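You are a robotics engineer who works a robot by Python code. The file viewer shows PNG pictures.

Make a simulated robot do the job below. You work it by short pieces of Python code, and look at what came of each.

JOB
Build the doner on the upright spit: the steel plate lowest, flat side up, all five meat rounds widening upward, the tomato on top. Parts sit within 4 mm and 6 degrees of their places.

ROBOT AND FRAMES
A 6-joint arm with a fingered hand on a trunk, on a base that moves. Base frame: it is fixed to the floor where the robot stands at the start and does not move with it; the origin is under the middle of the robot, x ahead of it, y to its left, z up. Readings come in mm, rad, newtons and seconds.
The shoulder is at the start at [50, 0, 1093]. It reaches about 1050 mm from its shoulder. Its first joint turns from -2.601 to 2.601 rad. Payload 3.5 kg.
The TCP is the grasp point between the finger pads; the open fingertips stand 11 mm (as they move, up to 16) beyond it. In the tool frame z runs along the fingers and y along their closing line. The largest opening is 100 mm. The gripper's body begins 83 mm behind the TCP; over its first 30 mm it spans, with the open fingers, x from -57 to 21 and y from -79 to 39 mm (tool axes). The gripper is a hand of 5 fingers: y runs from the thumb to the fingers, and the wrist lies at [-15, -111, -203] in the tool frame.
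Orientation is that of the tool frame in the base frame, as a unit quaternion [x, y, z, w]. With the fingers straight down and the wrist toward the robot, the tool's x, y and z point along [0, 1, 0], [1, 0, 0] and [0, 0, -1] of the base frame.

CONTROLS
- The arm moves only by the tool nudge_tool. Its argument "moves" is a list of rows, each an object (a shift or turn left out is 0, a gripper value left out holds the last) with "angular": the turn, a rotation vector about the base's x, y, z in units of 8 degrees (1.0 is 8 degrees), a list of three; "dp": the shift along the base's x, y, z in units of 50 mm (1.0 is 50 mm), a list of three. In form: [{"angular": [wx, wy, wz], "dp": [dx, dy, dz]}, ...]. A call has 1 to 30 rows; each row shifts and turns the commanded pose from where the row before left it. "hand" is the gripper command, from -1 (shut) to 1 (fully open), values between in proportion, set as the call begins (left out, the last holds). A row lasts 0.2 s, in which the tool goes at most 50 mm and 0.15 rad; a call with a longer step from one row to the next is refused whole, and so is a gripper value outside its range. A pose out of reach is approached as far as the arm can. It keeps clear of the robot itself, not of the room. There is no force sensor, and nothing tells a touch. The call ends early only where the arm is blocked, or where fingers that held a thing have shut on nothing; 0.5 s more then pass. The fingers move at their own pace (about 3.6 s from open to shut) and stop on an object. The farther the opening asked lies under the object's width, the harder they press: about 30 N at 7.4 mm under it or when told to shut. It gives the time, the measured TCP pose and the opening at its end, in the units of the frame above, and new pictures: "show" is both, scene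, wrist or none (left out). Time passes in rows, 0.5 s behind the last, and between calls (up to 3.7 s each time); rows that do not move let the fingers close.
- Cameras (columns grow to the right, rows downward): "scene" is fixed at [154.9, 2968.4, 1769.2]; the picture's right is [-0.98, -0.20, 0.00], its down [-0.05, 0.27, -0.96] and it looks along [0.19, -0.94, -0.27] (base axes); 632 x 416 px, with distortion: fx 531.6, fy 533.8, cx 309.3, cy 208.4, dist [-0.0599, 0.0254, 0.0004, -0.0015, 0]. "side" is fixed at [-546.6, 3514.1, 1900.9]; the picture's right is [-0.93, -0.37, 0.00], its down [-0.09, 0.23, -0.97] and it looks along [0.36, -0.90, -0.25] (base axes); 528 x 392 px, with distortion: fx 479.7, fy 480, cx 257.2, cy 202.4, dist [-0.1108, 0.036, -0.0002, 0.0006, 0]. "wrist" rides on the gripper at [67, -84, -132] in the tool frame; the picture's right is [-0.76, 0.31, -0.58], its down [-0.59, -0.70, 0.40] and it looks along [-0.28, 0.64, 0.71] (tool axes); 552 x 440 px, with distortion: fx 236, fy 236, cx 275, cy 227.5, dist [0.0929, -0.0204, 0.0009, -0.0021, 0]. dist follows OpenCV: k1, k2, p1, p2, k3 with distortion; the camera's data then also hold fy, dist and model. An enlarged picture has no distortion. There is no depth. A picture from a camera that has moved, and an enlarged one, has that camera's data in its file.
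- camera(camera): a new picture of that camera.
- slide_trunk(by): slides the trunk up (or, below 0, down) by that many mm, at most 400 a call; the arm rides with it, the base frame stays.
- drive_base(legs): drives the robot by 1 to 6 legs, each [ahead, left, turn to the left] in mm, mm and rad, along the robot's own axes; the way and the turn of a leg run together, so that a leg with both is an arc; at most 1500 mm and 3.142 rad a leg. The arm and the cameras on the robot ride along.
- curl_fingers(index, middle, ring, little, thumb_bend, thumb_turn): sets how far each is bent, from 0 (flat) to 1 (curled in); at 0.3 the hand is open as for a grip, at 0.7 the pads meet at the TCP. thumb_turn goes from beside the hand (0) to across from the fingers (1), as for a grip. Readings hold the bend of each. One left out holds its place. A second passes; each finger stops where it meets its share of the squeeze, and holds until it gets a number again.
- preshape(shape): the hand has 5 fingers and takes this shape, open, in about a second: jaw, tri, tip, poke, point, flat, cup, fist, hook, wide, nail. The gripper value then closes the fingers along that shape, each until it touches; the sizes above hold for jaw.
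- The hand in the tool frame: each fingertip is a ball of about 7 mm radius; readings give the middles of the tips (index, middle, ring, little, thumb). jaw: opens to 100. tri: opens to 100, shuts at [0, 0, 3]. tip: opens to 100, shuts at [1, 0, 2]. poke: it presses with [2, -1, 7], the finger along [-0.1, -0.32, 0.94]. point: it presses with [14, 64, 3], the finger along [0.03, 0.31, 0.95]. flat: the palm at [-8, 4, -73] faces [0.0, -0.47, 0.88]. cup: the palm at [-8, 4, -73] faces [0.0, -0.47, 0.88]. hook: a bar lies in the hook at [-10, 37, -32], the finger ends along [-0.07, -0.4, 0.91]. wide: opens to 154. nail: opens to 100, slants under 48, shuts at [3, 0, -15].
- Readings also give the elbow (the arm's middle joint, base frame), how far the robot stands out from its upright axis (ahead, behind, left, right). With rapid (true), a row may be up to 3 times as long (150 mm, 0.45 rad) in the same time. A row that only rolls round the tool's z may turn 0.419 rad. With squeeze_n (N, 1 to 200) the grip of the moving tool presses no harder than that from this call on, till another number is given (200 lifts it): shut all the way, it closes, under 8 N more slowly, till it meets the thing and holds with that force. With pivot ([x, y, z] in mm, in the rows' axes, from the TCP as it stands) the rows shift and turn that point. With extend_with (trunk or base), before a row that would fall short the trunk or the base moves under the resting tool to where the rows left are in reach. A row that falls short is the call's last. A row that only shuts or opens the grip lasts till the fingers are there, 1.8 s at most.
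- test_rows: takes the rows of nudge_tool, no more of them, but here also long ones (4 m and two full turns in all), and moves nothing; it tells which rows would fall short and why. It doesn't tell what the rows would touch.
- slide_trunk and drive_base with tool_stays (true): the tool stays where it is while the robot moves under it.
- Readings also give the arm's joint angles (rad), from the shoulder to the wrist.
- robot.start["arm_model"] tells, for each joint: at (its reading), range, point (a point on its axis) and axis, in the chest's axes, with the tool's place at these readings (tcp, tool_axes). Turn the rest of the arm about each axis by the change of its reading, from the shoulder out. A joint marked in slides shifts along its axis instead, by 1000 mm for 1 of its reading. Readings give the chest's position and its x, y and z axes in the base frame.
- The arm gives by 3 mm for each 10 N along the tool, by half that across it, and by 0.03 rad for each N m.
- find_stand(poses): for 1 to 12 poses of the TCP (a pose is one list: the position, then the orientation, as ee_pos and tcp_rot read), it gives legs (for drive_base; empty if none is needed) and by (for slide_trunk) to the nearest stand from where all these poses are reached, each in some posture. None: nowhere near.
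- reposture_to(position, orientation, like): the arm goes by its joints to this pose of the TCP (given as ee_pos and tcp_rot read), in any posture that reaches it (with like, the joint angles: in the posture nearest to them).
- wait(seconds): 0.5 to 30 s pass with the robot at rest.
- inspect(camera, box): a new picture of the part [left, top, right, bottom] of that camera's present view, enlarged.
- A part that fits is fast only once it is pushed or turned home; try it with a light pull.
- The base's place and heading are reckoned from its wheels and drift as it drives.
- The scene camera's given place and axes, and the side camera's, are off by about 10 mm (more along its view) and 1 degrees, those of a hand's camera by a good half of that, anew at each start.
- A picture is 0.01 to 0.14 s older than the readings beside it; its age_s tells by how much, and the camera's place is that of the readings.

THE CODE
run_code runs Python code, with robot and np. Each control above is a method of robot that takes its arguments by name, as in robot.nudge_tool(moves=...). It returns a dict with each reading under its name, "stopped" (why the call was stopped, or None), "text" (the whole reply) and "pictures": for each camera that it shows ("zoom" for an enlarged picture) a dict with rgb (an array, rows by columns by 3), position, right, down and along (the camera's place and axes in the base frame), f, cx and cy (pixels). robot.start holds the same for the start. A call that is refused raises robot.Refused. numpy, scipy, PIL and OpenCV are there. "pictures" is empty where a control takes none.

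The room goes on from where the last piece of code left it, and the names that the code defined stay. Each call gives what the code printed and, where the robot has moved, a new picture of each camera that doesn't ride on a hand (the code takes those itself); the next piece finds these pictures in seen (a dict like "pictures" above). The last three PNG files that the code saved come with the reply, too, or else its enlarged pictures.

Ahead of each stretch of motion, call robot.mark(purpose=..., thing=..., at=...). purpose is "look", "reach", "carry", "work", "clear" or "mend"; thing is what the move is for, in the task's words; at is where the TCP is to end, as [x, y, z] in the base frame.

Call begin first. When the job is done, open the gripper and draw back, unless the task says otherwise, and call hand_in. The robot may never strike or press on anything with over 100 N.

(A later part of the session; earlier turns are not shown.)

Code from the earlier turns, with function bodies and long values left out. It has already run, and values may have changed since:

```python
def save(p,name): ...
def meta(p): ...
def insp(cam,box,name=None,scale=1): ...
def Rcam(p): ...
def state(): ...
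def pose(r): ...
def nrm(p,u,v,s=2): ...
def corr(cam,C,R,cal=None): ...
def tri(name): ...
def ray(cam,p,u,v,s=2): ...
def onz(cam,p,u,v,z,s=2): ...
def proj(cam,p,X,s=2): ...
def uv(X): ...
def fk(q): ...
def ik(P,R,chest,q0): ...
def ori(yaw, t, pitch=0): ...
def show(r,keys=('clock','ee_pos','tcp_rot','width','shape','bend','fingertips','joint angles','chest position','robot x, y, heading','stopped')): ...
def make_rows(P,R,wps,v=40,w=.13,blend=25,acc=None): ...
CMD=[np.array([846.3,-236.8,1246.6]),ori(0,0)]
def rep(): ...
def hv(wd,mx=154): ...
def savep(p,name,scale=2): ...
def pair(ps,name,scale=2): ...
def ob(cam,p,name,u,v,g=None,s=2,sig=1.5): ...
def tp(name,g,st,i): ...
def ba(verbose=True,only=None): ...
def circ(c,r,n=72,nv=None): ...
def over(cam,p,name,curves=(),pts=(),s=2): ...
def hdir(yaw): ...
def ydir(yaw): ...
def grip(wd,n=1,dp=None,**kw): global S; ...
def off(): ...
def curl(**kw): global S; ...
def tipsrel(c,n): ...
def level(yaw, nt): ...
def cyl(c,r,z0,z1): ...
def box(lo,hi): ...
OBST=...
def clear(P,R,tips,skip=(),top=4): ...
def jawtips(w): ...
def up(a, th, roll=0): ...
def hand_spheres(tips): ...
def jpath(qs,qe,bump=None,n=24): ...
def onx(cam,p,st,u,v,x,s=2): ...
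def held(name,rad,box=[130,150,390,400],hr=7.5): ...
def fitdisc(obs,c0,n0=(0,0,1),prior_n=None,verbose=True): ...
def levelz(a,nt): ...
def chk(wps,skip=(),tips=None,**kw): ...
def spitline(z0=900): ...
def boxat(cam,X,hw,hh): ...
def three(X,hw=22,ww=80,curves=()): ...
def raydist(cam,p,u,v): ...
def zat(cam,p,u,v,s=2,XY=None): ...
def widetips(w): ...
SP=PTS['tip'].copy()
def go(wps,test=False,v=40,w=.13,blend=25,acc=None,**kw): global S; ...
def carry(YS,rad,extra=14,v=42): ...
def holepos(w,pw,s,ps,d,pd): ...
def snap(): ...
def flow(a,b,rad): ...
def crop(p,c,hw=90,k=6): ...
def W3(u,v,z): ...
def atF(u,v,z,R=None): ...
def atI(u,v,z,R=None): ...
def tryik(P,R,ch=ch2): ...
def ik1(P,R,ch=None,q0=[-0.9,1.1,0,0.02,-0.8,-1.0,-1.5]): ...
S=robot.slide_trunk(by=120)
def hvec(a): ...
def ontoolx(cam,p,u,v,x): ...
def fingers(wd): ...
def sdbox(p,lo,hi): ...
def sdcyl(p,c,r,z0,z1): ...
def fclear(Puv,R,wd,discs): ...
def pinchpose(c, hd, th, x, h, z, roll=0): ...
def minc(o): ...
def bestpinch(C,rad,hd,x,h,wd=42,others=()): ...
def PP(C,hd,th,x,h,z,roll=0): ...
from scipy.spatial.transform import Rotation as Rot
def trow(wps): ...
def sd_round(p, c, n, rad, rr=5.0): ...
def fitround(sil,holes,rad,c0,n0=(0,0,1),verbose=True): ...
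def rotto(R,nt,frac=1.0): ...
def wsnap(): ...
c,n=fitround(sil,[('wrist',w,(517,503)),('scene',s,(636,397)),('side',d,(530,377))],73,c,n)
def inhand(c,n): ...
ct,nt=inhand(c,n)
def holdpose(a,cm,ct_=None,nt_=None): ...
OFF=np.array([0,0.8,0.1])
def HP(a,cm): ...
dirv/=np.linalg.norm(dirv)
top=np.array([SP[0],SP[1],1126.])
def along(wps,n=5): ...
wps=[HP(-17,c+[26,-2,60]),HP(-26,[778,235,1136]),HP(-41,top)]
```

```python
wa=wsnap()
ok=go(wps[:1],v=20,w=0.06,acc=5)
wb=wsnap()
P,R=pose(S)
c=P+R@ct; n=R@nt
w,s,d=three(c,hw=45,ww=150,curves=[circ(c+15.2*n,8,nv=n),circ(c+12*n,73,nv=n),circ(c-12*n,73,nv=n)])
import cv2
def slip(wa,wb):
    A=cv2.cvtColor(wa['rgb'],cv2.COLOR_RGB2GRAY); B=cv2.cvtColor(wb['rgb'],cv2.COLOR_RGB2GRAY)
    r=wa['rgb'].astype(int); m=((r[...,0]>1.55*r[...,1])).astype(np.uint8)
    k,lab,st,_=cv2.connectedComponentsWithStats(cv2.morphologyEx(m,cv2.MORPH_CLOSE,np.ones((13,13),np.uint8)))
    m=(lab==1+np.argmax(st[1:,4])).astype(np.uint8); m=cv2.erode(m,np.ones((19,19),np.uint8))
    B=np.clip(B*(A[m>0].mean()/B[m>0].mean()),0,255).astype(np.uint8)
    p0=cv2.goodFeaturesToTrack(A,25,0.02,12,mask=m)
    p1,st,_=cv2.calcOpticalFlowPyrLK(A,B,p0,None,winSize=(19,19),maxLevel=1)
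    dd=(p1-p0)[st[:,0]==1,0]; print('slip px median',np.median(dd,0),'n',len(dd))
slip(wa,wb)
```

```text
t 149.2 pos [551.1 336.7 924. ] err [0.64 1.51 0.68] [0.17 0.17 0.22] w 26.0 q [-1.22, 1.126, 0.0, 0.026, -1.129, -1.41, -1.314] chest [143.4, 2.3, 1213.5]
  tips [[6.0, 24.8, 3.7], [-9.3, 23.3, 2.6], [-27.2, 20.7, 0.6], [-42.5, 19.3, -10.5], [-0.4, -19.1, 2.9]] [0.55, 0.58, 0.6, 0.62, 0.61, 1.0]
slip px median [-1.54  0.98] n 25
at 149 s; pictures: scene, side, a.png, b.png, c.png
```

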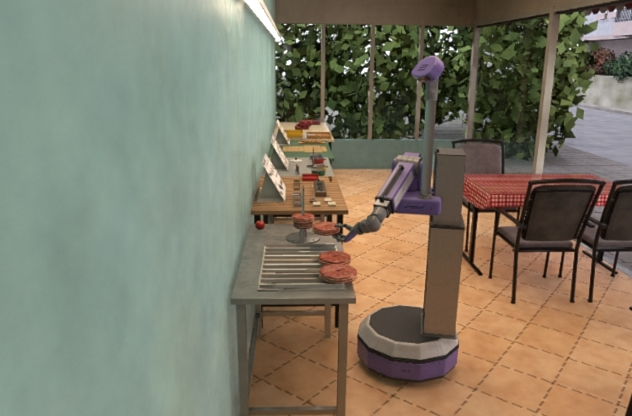

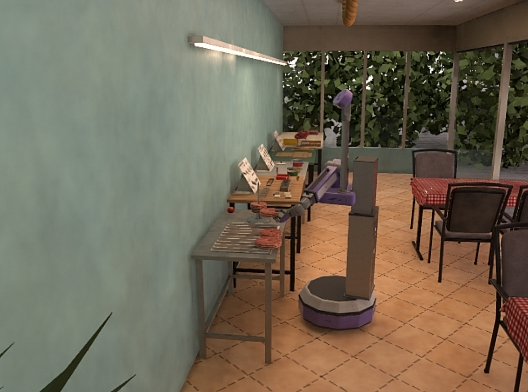

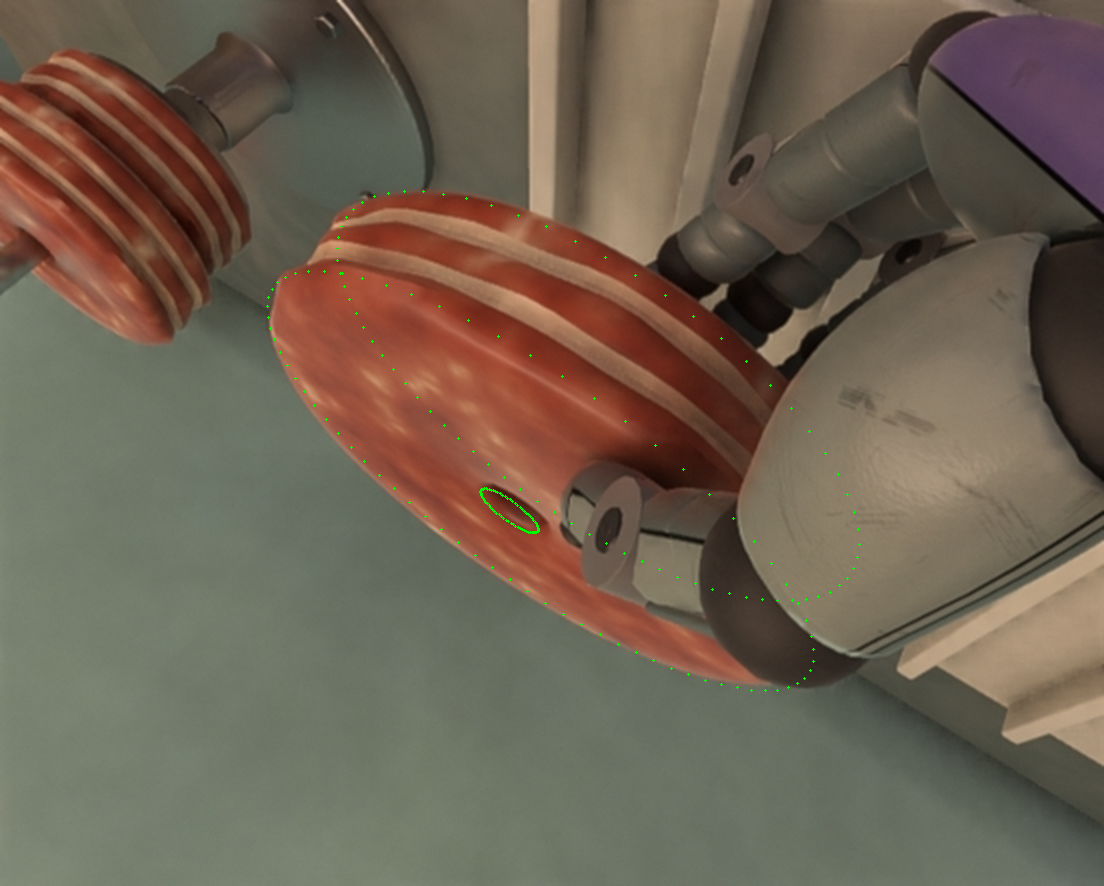

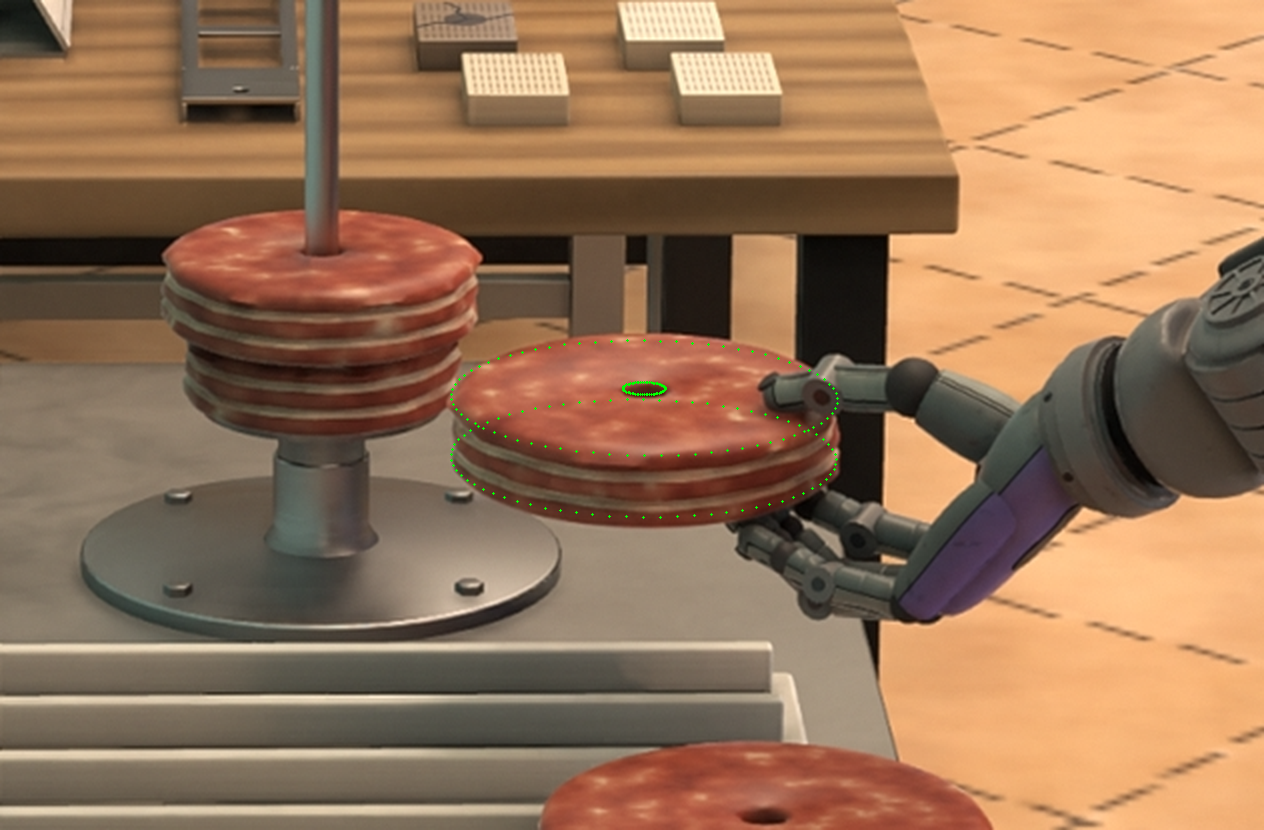

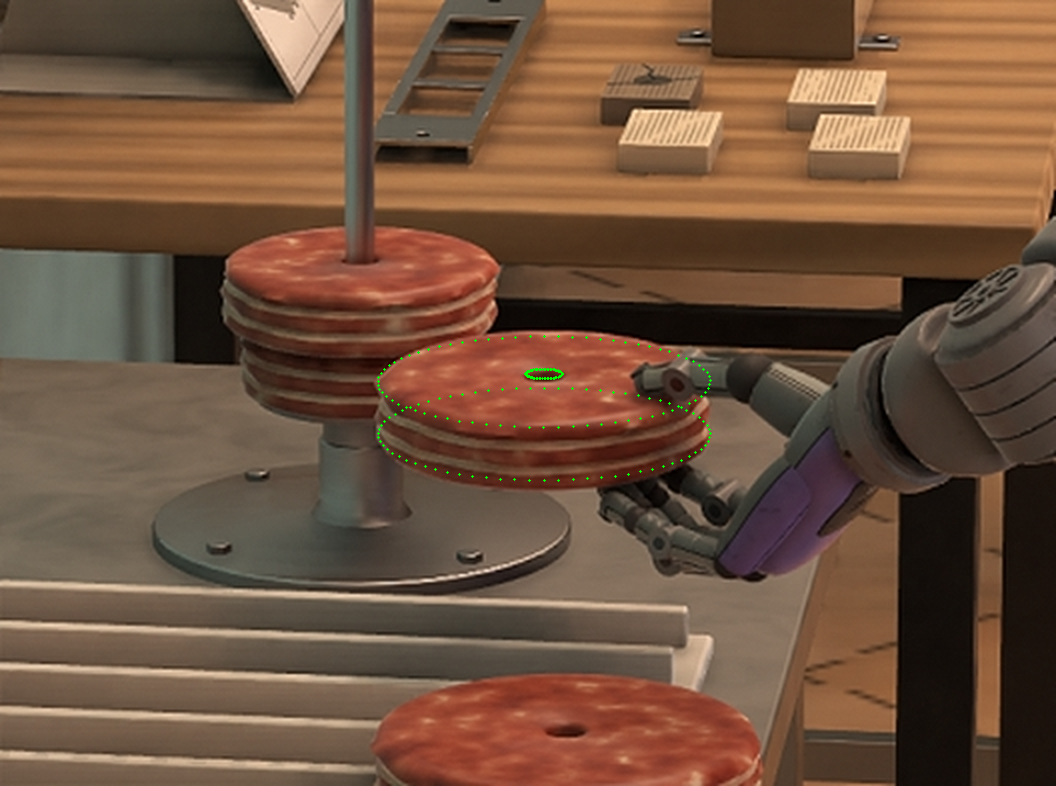

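```python
wa=wb
ok=go(wps[1:],v=30,w=0.08,blend=35,acc=6)
wb=wsnap(); slip(wa,wb)
P,R=pose(S)
c=P+R@ct; n=R@nt; print(c,n)
w,s,d=three(c-[0,0,10],hw=34,ww=130,curves=[circ(c+15.2*n,8,nv=n),circ(c+12*n,73,nv=n),circ(c-12*n,73,nv=n),spitline()])
```

```text
t 154.0 pos [ 735.5  136.7 1127.8] err [ 2.11  1.27 -0.28] [ 0.06 -0.11  0.18] w 26.0 q [-0.651, 1.541, 0.0, 0.019, -1.11, -1.464, -1.754] chest [144.5, 2.3, 1213.5]
  tips [[6.0, 24.8, 3.7], [-11.2, 23.1, 4.3], [-28.2, 21.4, 0.1], [-42.5, 19.3, -10.5], [-0.4, -19.1, 2.9]] [0.55, 0.57, 0.59, 0.62, 0.61, 1.0]
slip px median [1.09 0.53] n 25
[ 780.54  105.66 1125.67] [-0. -0.  1.]
at 154 s; pictures: scene, side, a.png, b.png, c.png
```

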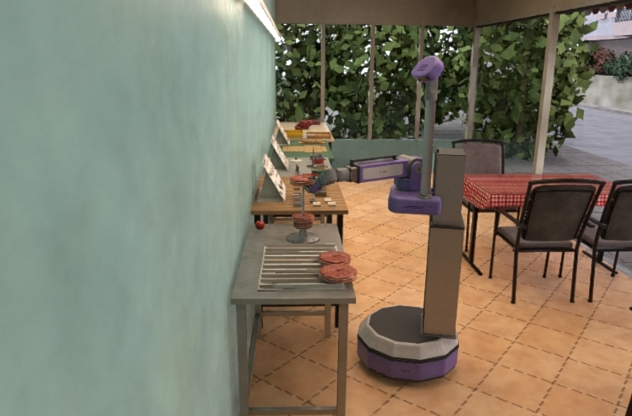

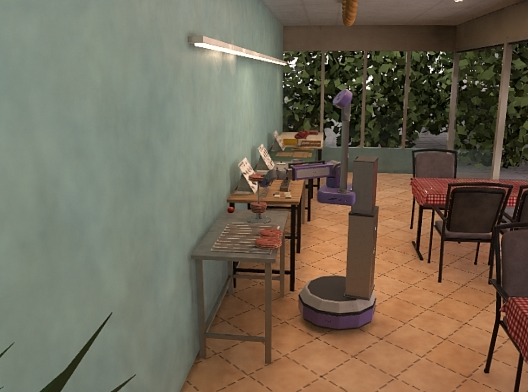

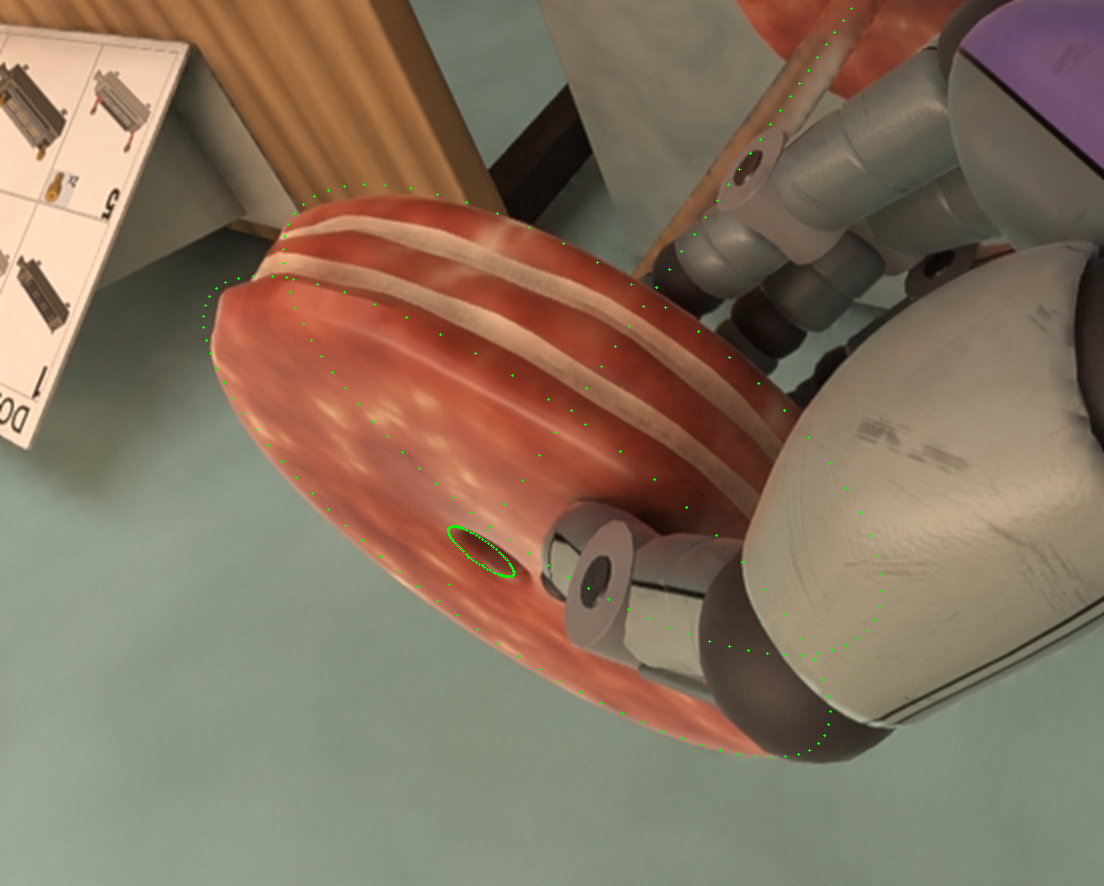

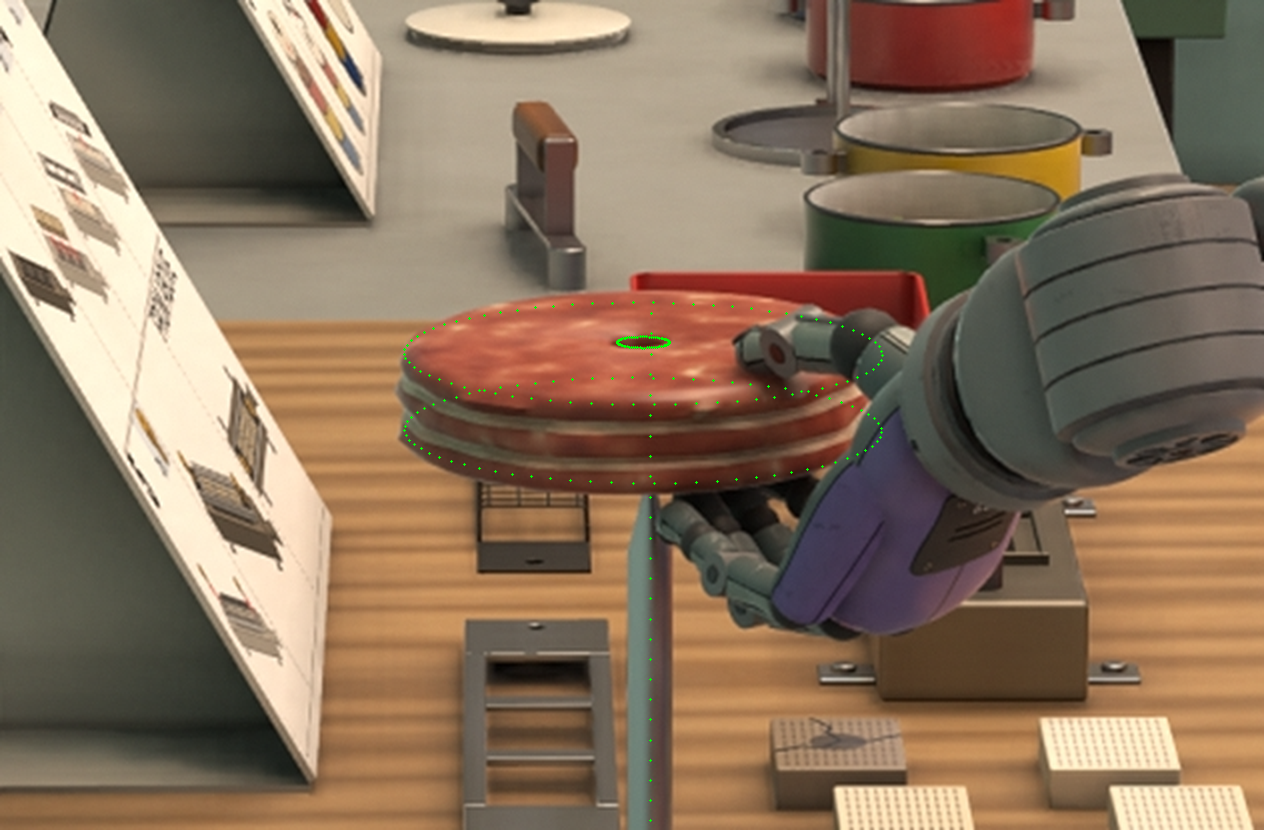

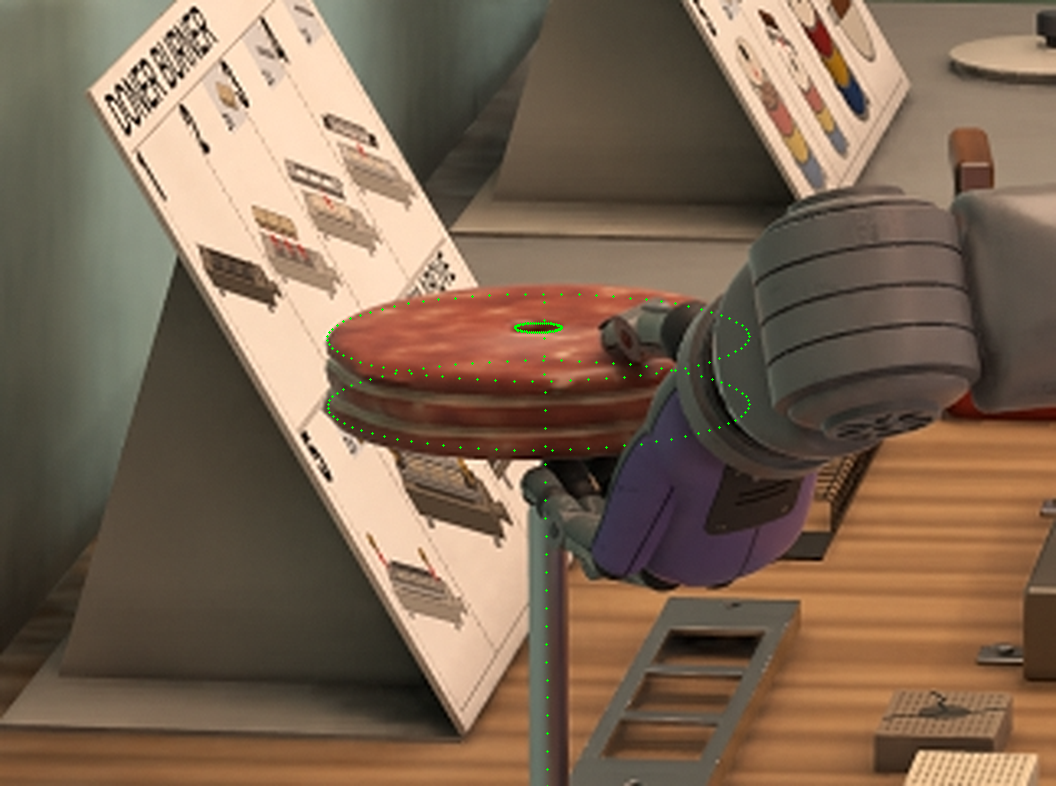

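```python
h=holepos(w,(486,550),s,(641,341),d,(538,327))
# where the wrist camera sees the spit: its left edge, against the known axis
def axdist(cam,p,u,v):
    o,dv=ray(cam,p,u,v); dv=dv[:2]/np.linalg.norm(dv[:2]); e=SP[:2]-o[:2]
    return round(float(dv[0]*e[1]-dv[1]*e[0]),2), np.round([-dv[1],dv[0]],2)
for px in ((640,266),(700,181),(760,99),(830,2),(882,2),(845,66)): print(px,axdist('wrist',w,*px))
print('hole',axdist('wrist',w,486,550),axdist('scene',s,641,341),axdist('side',d,538,327))
print('spit',axdist('scene',s,650,600),axdist('side',d,549,650))
```

```text
hole [ 780.77  106.08 1140.86] rel spit [ 2.44  1.04 45.91] tool [-5.89 -4.17 55.73]
(640, 266) (6.25, array([0.43, 0.9 ]))
(700, 181) (6.55, array([0.43, 0.9 ]))
(760, 99) (6.42, array([0.43, 0.9 ]))
(830, 2) (6.46, array([0.43, 0.9 ]))
(882, 2) (-6.49, array([0.38, 0.93]))
(845, 66) (-7.95, array([0.37, 0.93]))
hole (-2.04, array([0.4 , 0.92])) (-3.07, array([0.98, 0.21])) (-2.31, array([0.93, 0.37]))
spit (-0.18, array([0.98, 0.21])) (0.74, array([0.93, 0.37]))
at 154 s; pictures: none, as the robot has not moved
```

```python
wa=wb
p0=CMD[0]+[-2.8,-0.5,0]
ok=go([(p0+[0,0,-9],None),(p0+[0,0,-72],None)],v=9,acc=4,blend=3)
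wb=wsnap(); slip(wa,wb)
P,R=pose(S)
c=P+R@ct; n=R@nt; print(c,n)
w,s,d=three(c-[0,0,10],hw=34,ww=130,curves=[circ(c+15.2*n,8,nv=n),circ(c+12*n,73,nv=n),circ(c-12*n,73,nv=n)])
def chains(tips):
    o={}
    for i,nm in enumerate(('index','middle','ring','little','thumb')):
        wd=2*abs(tips[i][1])-14-(2 if nm in('ring','little') else 0)
        a,b,c_=fingers(wd)[nm]; o[nm]=(np.array(tips[i],float),b,c_)
    return o
def fpts(P,R,tips):
    o={}
    for nm,(a,b,c_) in chains(tips).items():
        t=np.linspace(0,1,14)[:,None]
        pts=np.vstack([a+(b-a)*t,b+(c_-b)*t]); r=np.r_[np.linspace(7,7.5,14),np.linspace(7.5,9,14)]
        o[nm]=(P+pts@R.T,r)
    return o
def lowclear(P,R,tips,rl,zt):
    return {nm:round(float((sdcyl(p,SP,rl,zt-32,zt)-r).min()),1) for nm,(p,r) in fpts(P,R,tips).items()}
for z in (990,980,970,965,960,955):
    print(z,lowclear(P+[0,0,z-c[2]],R,S['fingertips'],65,917.5))
```

```text
t 156.4 pos [ 732.8  136.3 1054.9] err [ 2.21  1.37 -1.18] [0.13 0.08 0.01] w 25.6 q [-0.654, 1.398, 0.0, 0.023, -1.126, -1.407, -1.625] chest [145.0, 1.8, 1213.5]
  tips [[6.0, 24.8, 3.7], [-11.2, 23.1, 4.3], [-26.2, 21.0, -0.1], [-42.5, 19.3, -10.5], [0.4, -19.6, 2.3]] [0.55, 0.57, 0.6, 0.62, 0.61, 1.0]
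slip px median [-0.7  -1.46] n 25
[ 777.74  105.13 1052.58] [ 0. -0.  1.]
990 {'index': 36.0, 'middle': 19.6, 'ring': 27.2, 'little': 40.9, 'thumb': 87.4}
980 {'index': 26.7, 'middle': 11.5, 'ring': 19.1, 'little': 31.1, 'thumb': 77.4}
970 {'index': 17.4, 'middle': 4.1, 'ring': 10.9, 'little': 21.2, 'thumb': 67.4}
965 {'index': 12.7, 'middle': 0.4, 'ring': 6.9, 'little': 16.3, 'thumb': 62.4}
960 {'index': 8.1, 'middle': -3.2, 'ring': 2.8, 'little': 11.4, 'thumb': 57.4}
955 {'index': 3.4, 'middle': -6.3, 'ring': -1.2, 'little': 6.5, 'thumb': 52.4}
at 156 s; pictures: scene, side, a.png, b.png, c.png
```

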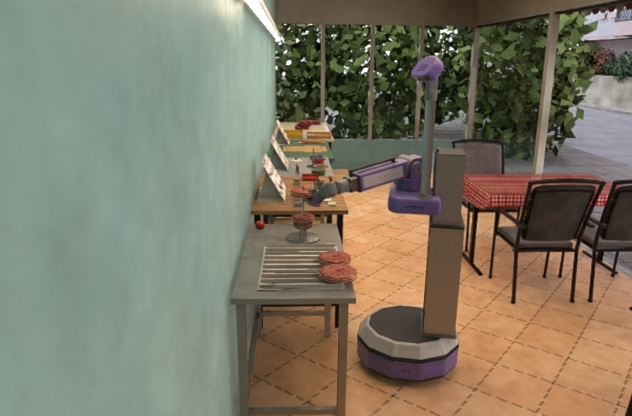

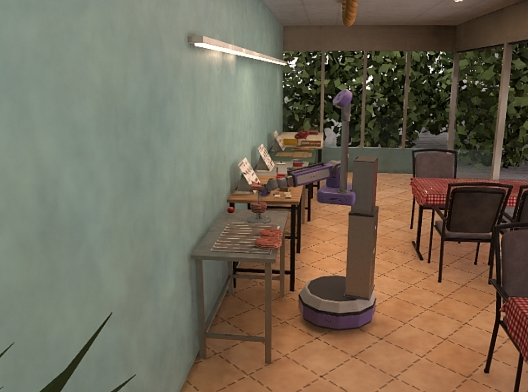

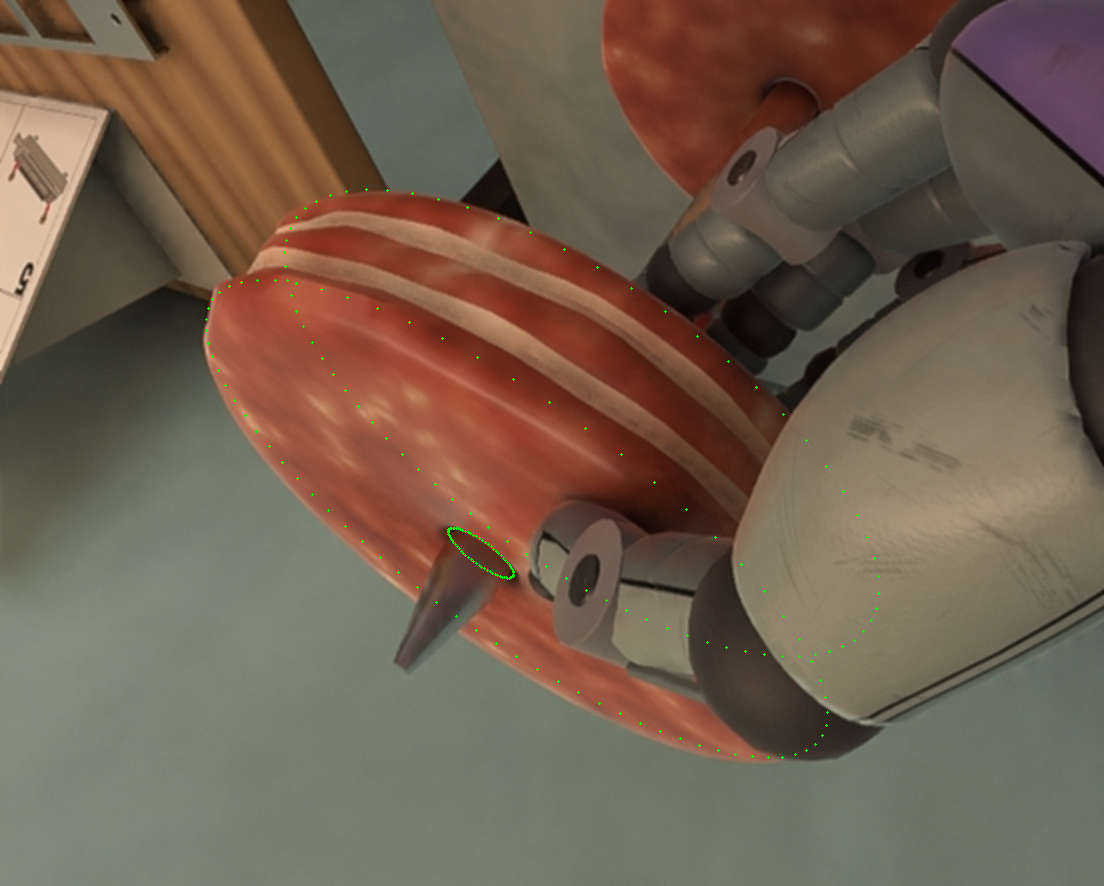

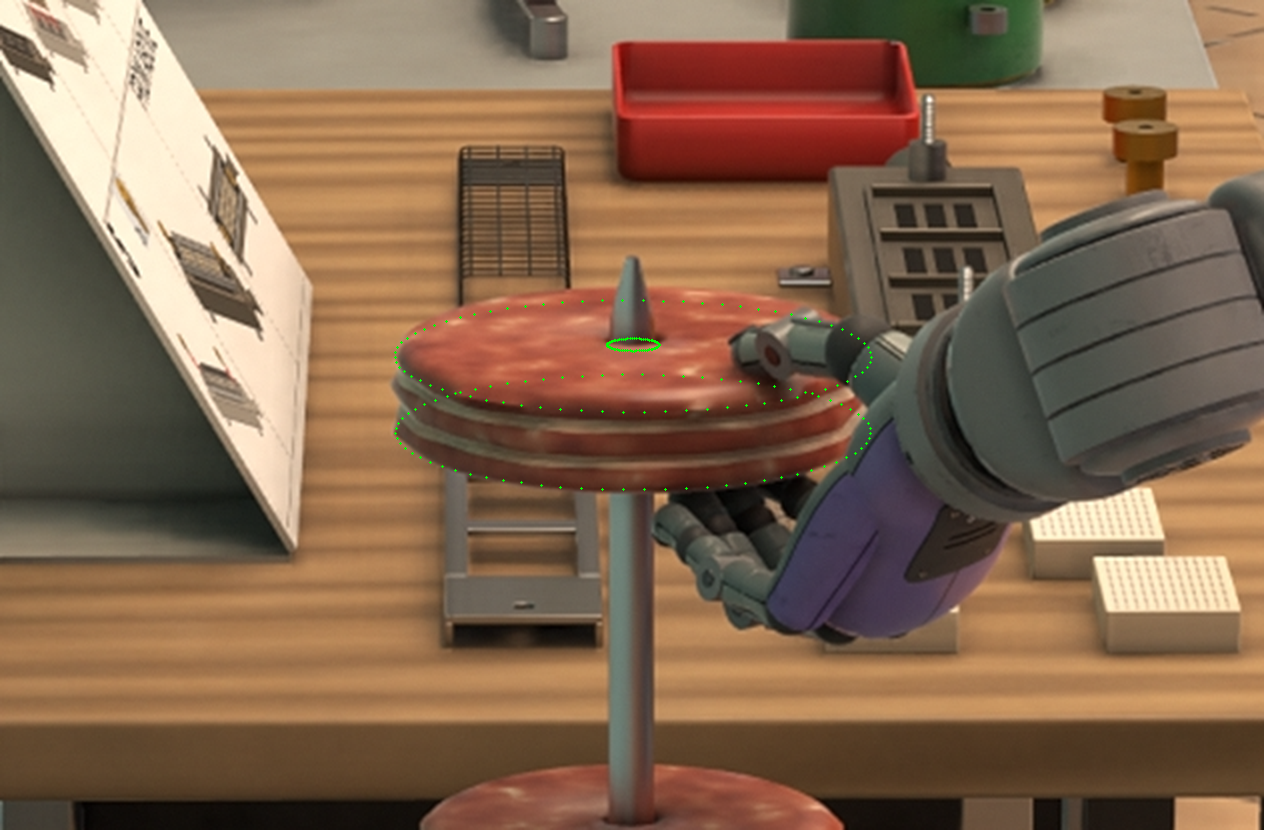

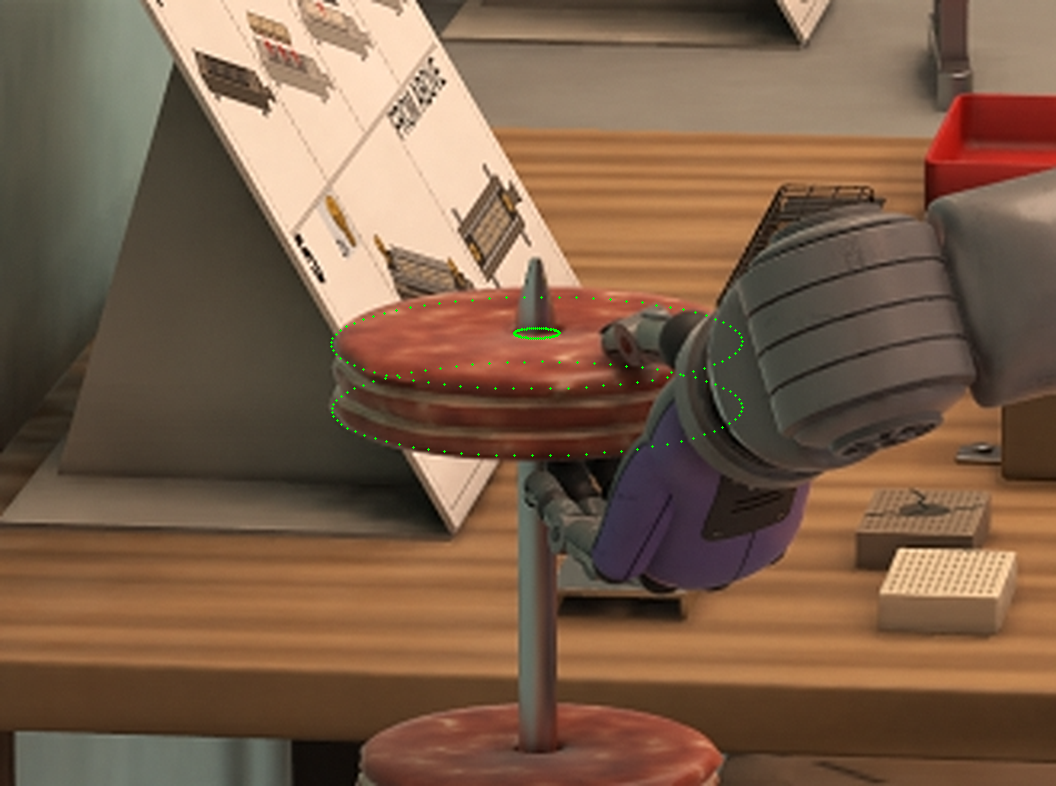

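```python
T42=[[5.8,27.9,4.4],[-10.7,28.0,4.2],[-26.4,29.0,1.0],[-41.6,30.1,-12.5],[-0.5,-28.7,3.1]]
def outpath(P,R,rl,zt,rad,gap=2.5):
    e=np.array([*(P+R@np.array(T42[1])-SP)[:2],0]); e/=np.linalg.norm(e)
    out=[]
    for b in range(0,64,4):
        lo,hi=zt-10,zt+120
        for _ in range(16):
            z=(lo+hi)/2; Q=P+b*e; Q[2]=z
            if min(lowclear(Q,R,T42,rl,zt).values())>gap: hi=z
            else: lo=z
        Q=P+b*e; Q[2]=hi
        # where the round would rest on the fingers
        fp=fpts(Q,R,T42); l2,h2=zt,zt+150
        for _ in range(14):
            z=(l2+h2)/2
            if min((sdcyl(p,SP,rad,z,z+300)-r).min() for k,(p,r) in fp.items() if k!='thumb')>-1: h2=z
            else: l2=z
        th=(sdcyl(fp['thumb'][0],SP,rad,h2,h2+32)-fp['thumb'][1]).min()
        out.append((b,round(hi,1),round(h2-zt,1),round(th,1)))
    return e,out
e,o=outpath(P,R,65,917.5,73); print(e); print(np.array(o).tolist()); print(P,CMD[0])
```

```text
[-0.75  0.66  0.  ]
[[0.0, 973.3, 36.3, 8.9], [4.0, 970.1, 33.1, 8.9], [8.0, 966.9, 29.9, 8.9], [12.0, 963.7, 26.7, 8.9], [16.0, 960.4, 23.4, 8.9], [20.0, 957.7, 20.6, 9.4], [24.0, 954.0, 16.9, 10.7], [28.0, 949.7, 12.0, 13.3], [32.0, 907.5, 0.0, 8.7], [36.0, 907.5, 0.0, 12.7], [40.0, 907.5, 0.0, 16.7], [44.0, 907.5, 0.0, 20.7], [48.0, 907.5, 0.0, 24.7], [52.0, 907.5, 0.0, 28.7], [56.0, 907.5, 0.0, 32.7], [60.0, 907.5, 0.0, 36.7]]
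[ 732.8  136.3 1054.9] [ 730.59  134.93 1056.08]
at 156 s; pictures: none, as the robot has not moved
```

```python
p0=CMD[0].copy()
def at(b,z): 
    q=p0+b*e; q[2]=z; return (q,None)
ok=go([at(0,975.5)],v=20,acc=6)
if ok:
    grip(42,n=1)
    ok=go([at(28,950.5),at(33,941),at(35,928),at(50,922)],v=6,acc=3,blend=3)
w,s,d=three(np.array([SP[0],SP[1],935]),hw=40,ww=150,curves=[circ(np.array([SP[0],SP[1],948.4]),8)])
```

```text
t 158.4 pos [732.7 134.8 975. ] err [ 2.11 -0.13 -0.5 ] [0.13 0.08 0.01] w 25.9 q [-0.654, 1.246, 0.0, 0.044, -1.154, -1.34, -1.484] chest [144.8, 2.0, 1213.5]
  tips [[5.6, 25.0, 3.8], [-11.2, 23.1, 4.3], [-26.2, 21.0, -0.1], [-42.5, 19.3, -10.5], [0.0, -19.2, 3.0]] [0.55, 0.57, 0.6, 0.62, 0.61, 1.0]
t 159.9 pos [731.5 135.4 974.6] err [ 0.91  0.47 -0.9 ] [ 0.03  0.11 -0.1 ] w 48.2 q [-0.654, 1.244, 0.0, 0.042, -1.152, -1.342, -1.484] chest [144.5, 2.3, 1213.5]
  tips [[6.1, 35.4, 3.3], [-11.1, 33.8, 2.7], [-27.7, 30.4, -0.1], [-41.9, 29.4, -11.8], [0.6, -28.6, 3.6]] [0.48, 0.49, 0.52, 0.53, 0.51, 1.0]
t 163.1 pos [691.9 169.6 921.9] err [-1.01  1.81 -0.1 ] [-0.05  0.08 -0.07] w 42.1 q [-0.757, 1.145, 0.0, 0.056, -1.143, -1.389, -1.351] chest [144.0, 2.3, 1213.5]
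  tips [[6.5, 28.3, 4.1], [-11.1, 28.2, 4.5], [-27.3, 29.6, 1.1], [-41.9, 29.4, -11.8], [0.6, -28.6, 3.6]] [0.53, 0.53, 0.53, 0.53, 0.53, 1.0]
at 163 s; pictures: scene, side, a.png, b.png, c.png
```

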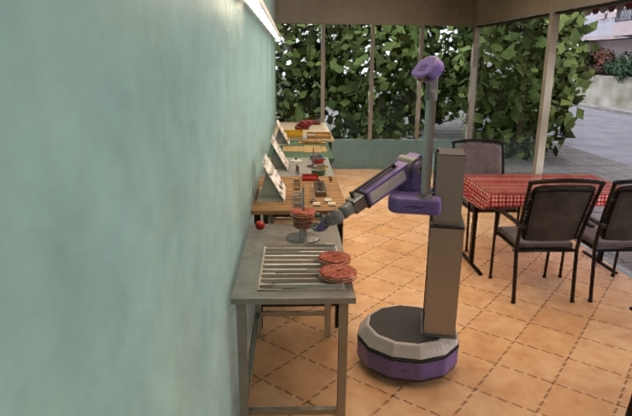

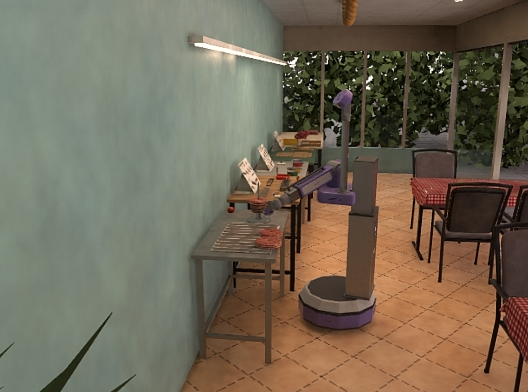

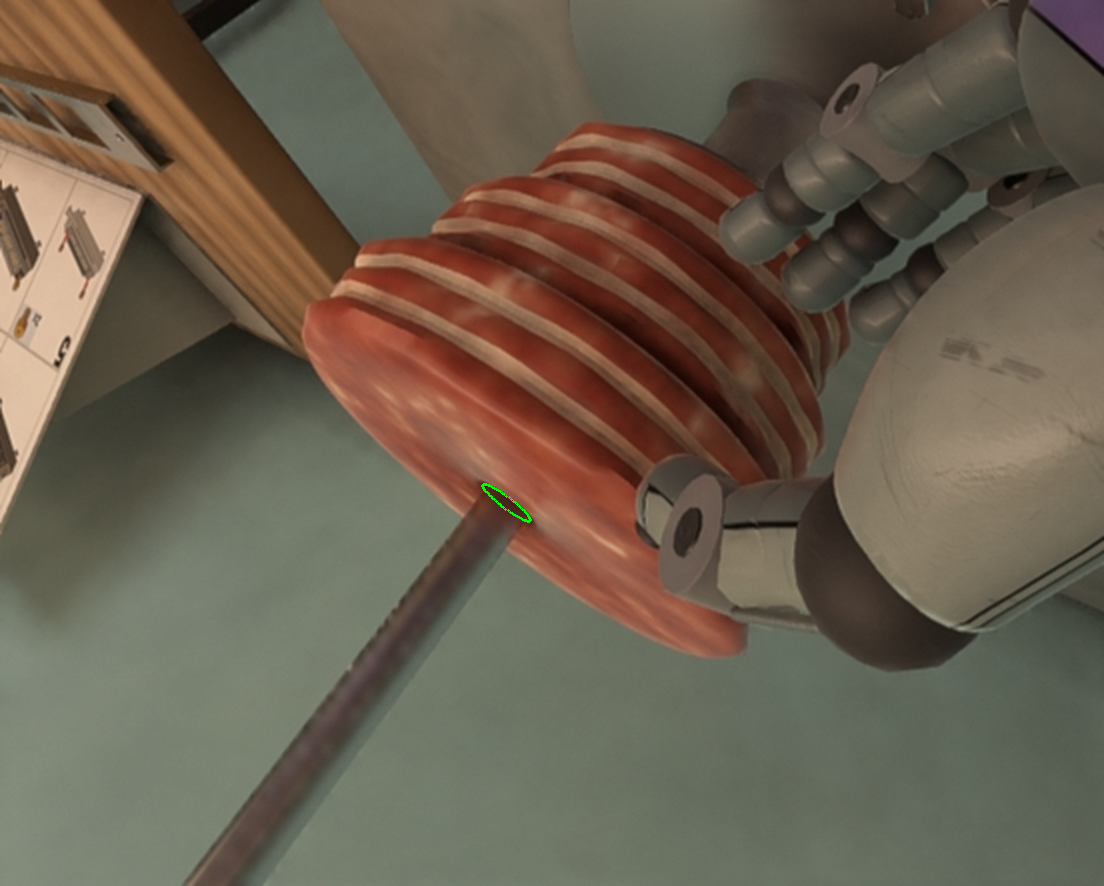

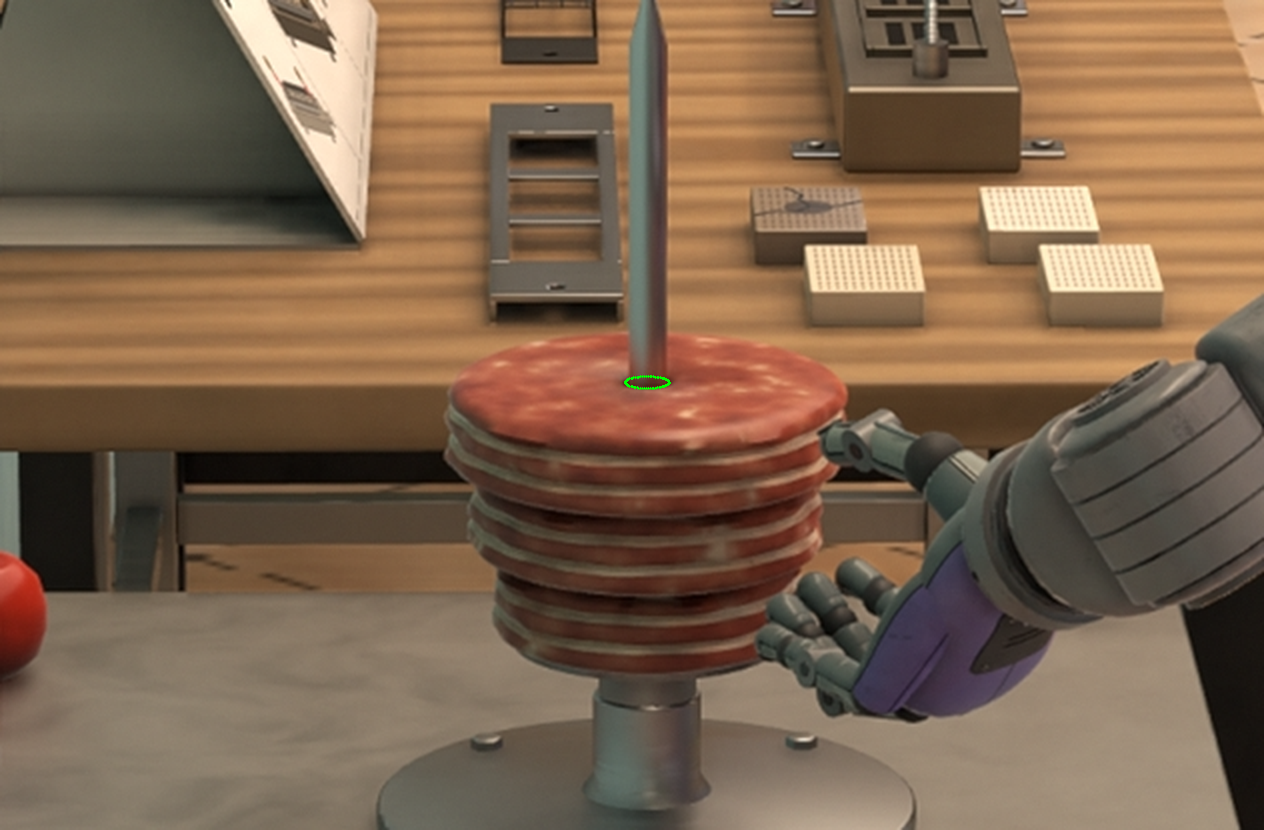

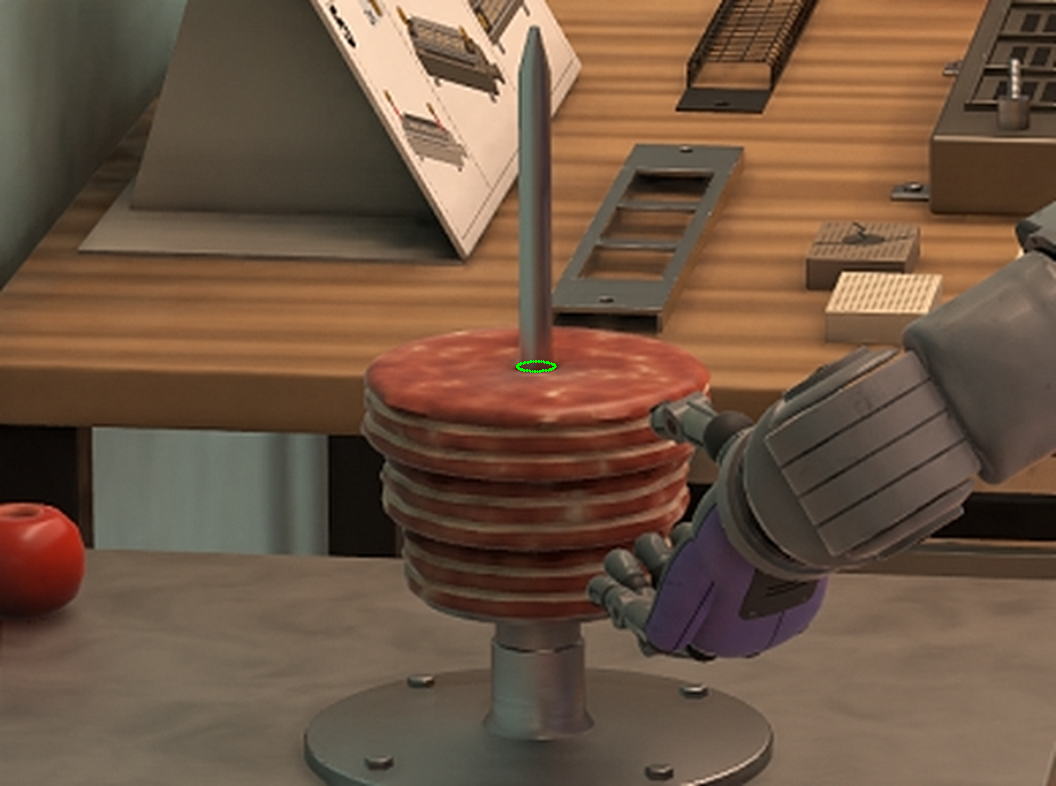

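```python
OBST['m3']=cyl(np.array([SP[0],SP[1],949]),73,917.5,949.5)
C4=(632,375.5); C5=(628.3,563)
for hd in (5,-5,-15):
    for x,h in ((-5,42),(-5,36),(-12,42),(-12,36)):
        b=bestpinch(C4,81,hd,x,h,others=[(C5,89)]); print(hd,x,h,b[:4],{k[:2]:v for k,v in b[4].items()})
```

```text
5 -5 42 (0.7, 16, -6, np.float64(822.0)) {'in': [8.3, 5.4, 0.9], 'mi': [0.7, 5.6, 8.1], 'ri': [4.1, 11.0, 9.6], 'li': [6.9, 25.9, 1.2], 'th': [61.8, 40.1, 1.3]}
5 -5 36 (-1.5, 14, -6, np.float64(823.0)) {'in': [9.1, 1.4, -1.5], 'mi': [-1.0, 0.4, 7.2], 'ri': [3.6, 4.4, 8.8], 'li': [7.2, 19.1, -1.5], 'th': [63.2, 40.9, 2.7]}
5 -12 42 (-0.0, 16, -6, np.float64(822.0)) {'in': [8.3, 4.9, 1.6], 'mi': [0.6, 5.1, 8.1], 'ri': [4.1, 10.4, 9.6], 'li': [6.9, 25.3, -0.0], 'th': [61.8, 37.0, 1.3]}
5 -12 36 (-1.9, 16, -6, np.float64(821.0)) {'in': [7.3, -0.1, -0.2], 'mi': [-1.5, -0.6, 9.1], 'ri': [2.8, 4.4, 10.5], 'li': [5.9, 19.2, -1.9], 'th': [60.8, 35.6, 0.3]}
-5 -5 42 (0.6, 16, -6, np.float64(822.0)) {'in': [8.3, 7.5, 0.9], 'mi': [0.6, 5.2, 8.1], 'ri': [3.9, 7.8, 9.6], 'li': [6.9, 19.9, 1.2], 'th': [61.8, 39.7, 1.3]}
-5 -5 36 (-1.5, 14, -6, np.float64(823.0)) {'in': [9.1, 2.6, -1.5], 'mi': [-1.1, 0.1, 7.2], 'ri': [3.3, 1.5, 8.8], 'li': [7.2, 13.2, -1.5], 'th': [63.2, 40.4, 2.7]}
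-5 -12 42 (-0.0, 16, -6, np.float64(822.0)) {'in': [8.3, 8.0, 1.6], 'mi': [0.8, 5.7, 8.1], 'ri': [4.0, 8.4, 9.6], 'li': [6.9, 20.5, -0.0], 'th': [61.8, 39.5, 1.3]}
-5 -12 36 (-1.8, 14, -6, np.float64(822.0)) {'in': [8.1, 2.3, 0.0], 'mi': [-1.7, -0.3, 8.2], 'ri': [2.4, 1.6, 9.8], 'li': [6.2, 13.5, -1.8], 'th': [62.2, 38.9, 1.7]}
-15 -5 42 (0.3, 16, -6, np.float64(822.0)) {'in': [8.3, 8.3, 0.9], 'mi': [0.3, 3.4, 8.1], 'ri': [3.8, 3.3, 9.6], 'li': [6.9, 12.3, 1.2], 'th': [61.8, 37.3, 1.3]}
-15 -5 36 (-1.8, 16, -6, np.float64(822.0)) {'in': [8.3, 3.5, -1.8], 'mi': [-1.2, -1.0, 8.1], 'ri': [3.4, -1.8, 9.6], 'li': [6.9, 6.8, -1.5], 'th': [61.8, 37.2, 1.3]}
-15 -12 42 (-0.0, 16, -6, np.float64(822.0)) {'in': [8.3, 10.0, 1.6], 'mi': [0.5, 5.1, 8.1], 'ri': [3.8, 5.0, 9.6], 'li': [6.9, 14.0, -0.0], 'th': [61.8, 40.6, 1.3]}
-15 -12 36 (-1.9, 16, -6, np.float64(821.0)) {'in': [7.3, 4.4, -0.2], 'mi': [-1.5, -0.5, 9.1], 'ri': [2.6, -0.8, 10.5], 'li': [5.9, 8.2, -1.9], 'th': [60.8, 39.7, 0.3]}
at 163 s; pictures: none, as the robot has not moved
```

```python
OFF=np.array([0.0,0.8,0.0])
H4=-8
pre=PP(C4,H4,16,-8,108,824,-6)
qe,m,_=ik1(pre[0]+OFF,pre[1]); print(qe)
qs=np.array(S['joint angles'])
for bump in ([-0.2,0.09,0,0,0,0,0],):
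    wp=jpath(qs,qe,np.array(bump))
    wp=[(p-OFF,R_) for p,R_ in wp]; wp[-1]=pre
    for p,R_ in wp[::2]: print(np.round(uv(p)), np.round(R_[:,2],2))
    wp.append(PP(C4,H4,16,-8,56,822.5,-6))
    chk(wp,v=40,w=0.14,blend=8,acc=8)
    print([round(minc(fclear(uv(p+OFF),R_,42,[(C4,81),(C5,89)]))) for p,R_ in wp])
print(trow(wp+[PP(C4,H4,16,-8,42,822.5,-6),PP(C4,H4,11,-8,40.5,829.5,-6),PP(C4,H4,5,-8,42.5,847,-6),PP(C4,H4,5,-8,42.5,832,-6)]))
for th,z in ((11,829.5),(5,847),(-2,872),(-13,930)):
    a=PP(C4,H4,th,-8,42,z,-8); print(th,z,np.round(ik1(*a)[0],3).tolist())
```

```text
[-1.45  1.15  0.    0.08 -0.71 -1.17 -1.55]
[713.  50. 927.] [ 0.79 -0.59  0.16]
[705. 117. 930.] [ 0.86 -0.49  0.12]
[690. 175. 930.] [ 0.91 -0.4   0.08]
[671. 225. 928.] [ 0.95 -0.31  0.05]
[649. 268. 924.] [ 0.97 -0.23  0.01]
[626. 305. 918.] [ 0.99 -0.15 -0.03]
[603. 335. 911.] [ 0.99 -0.08 -0.06]
[581. 359. 901.] [ 0.99 -0.02 -0.1 ]
[561. 377. 889.] [ 0.99  0.03 -0.14]
[543. 389. 874.] [ 0.98  0.07 -0.18]
[529. 395. 858.] [ 0.97  0.1  -0.22]
[520. 393. 839.] [ 0.96  0.11 -0.25]
19 rows; q end [-1.35  1.15  0.    0.09 -0.72 -1.12 -1.63] margins [1.1  0.48 0.06 1.72 0.62 1.37] [(0.3, 'm4', 'index'), (3.9, 'table', 'ring'), (19.3, 'rackbase', 'middle'), (26.0, 'm2', 'middle'), (27.6, 'm3', 'middle')]
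[61, 60, 64, 63, 62, 51, 43, 35, 28, 25, 23, 20, 16, 12, 9, 9, 7, 5, 4, 11, 19, 24, 26, 12, 2]
every row is in reach
11 829.5 [-1.352, 1.142, 0.0, 0.095, -0.82, -1.136, -1.602]
5 847 [-1.378, 1.136, 0.0, 0.092, -0.931, -1.163, -1.525]
-2 872 [-1.404, 1.134, 0.0, 0.088, -1.055, -1.205, -1.451]
-13 930 [-1.433, 1.158, 0.0, 0.078, -1.234, -1.29, -1.384]
at 163 s; pictures: scene, side
```

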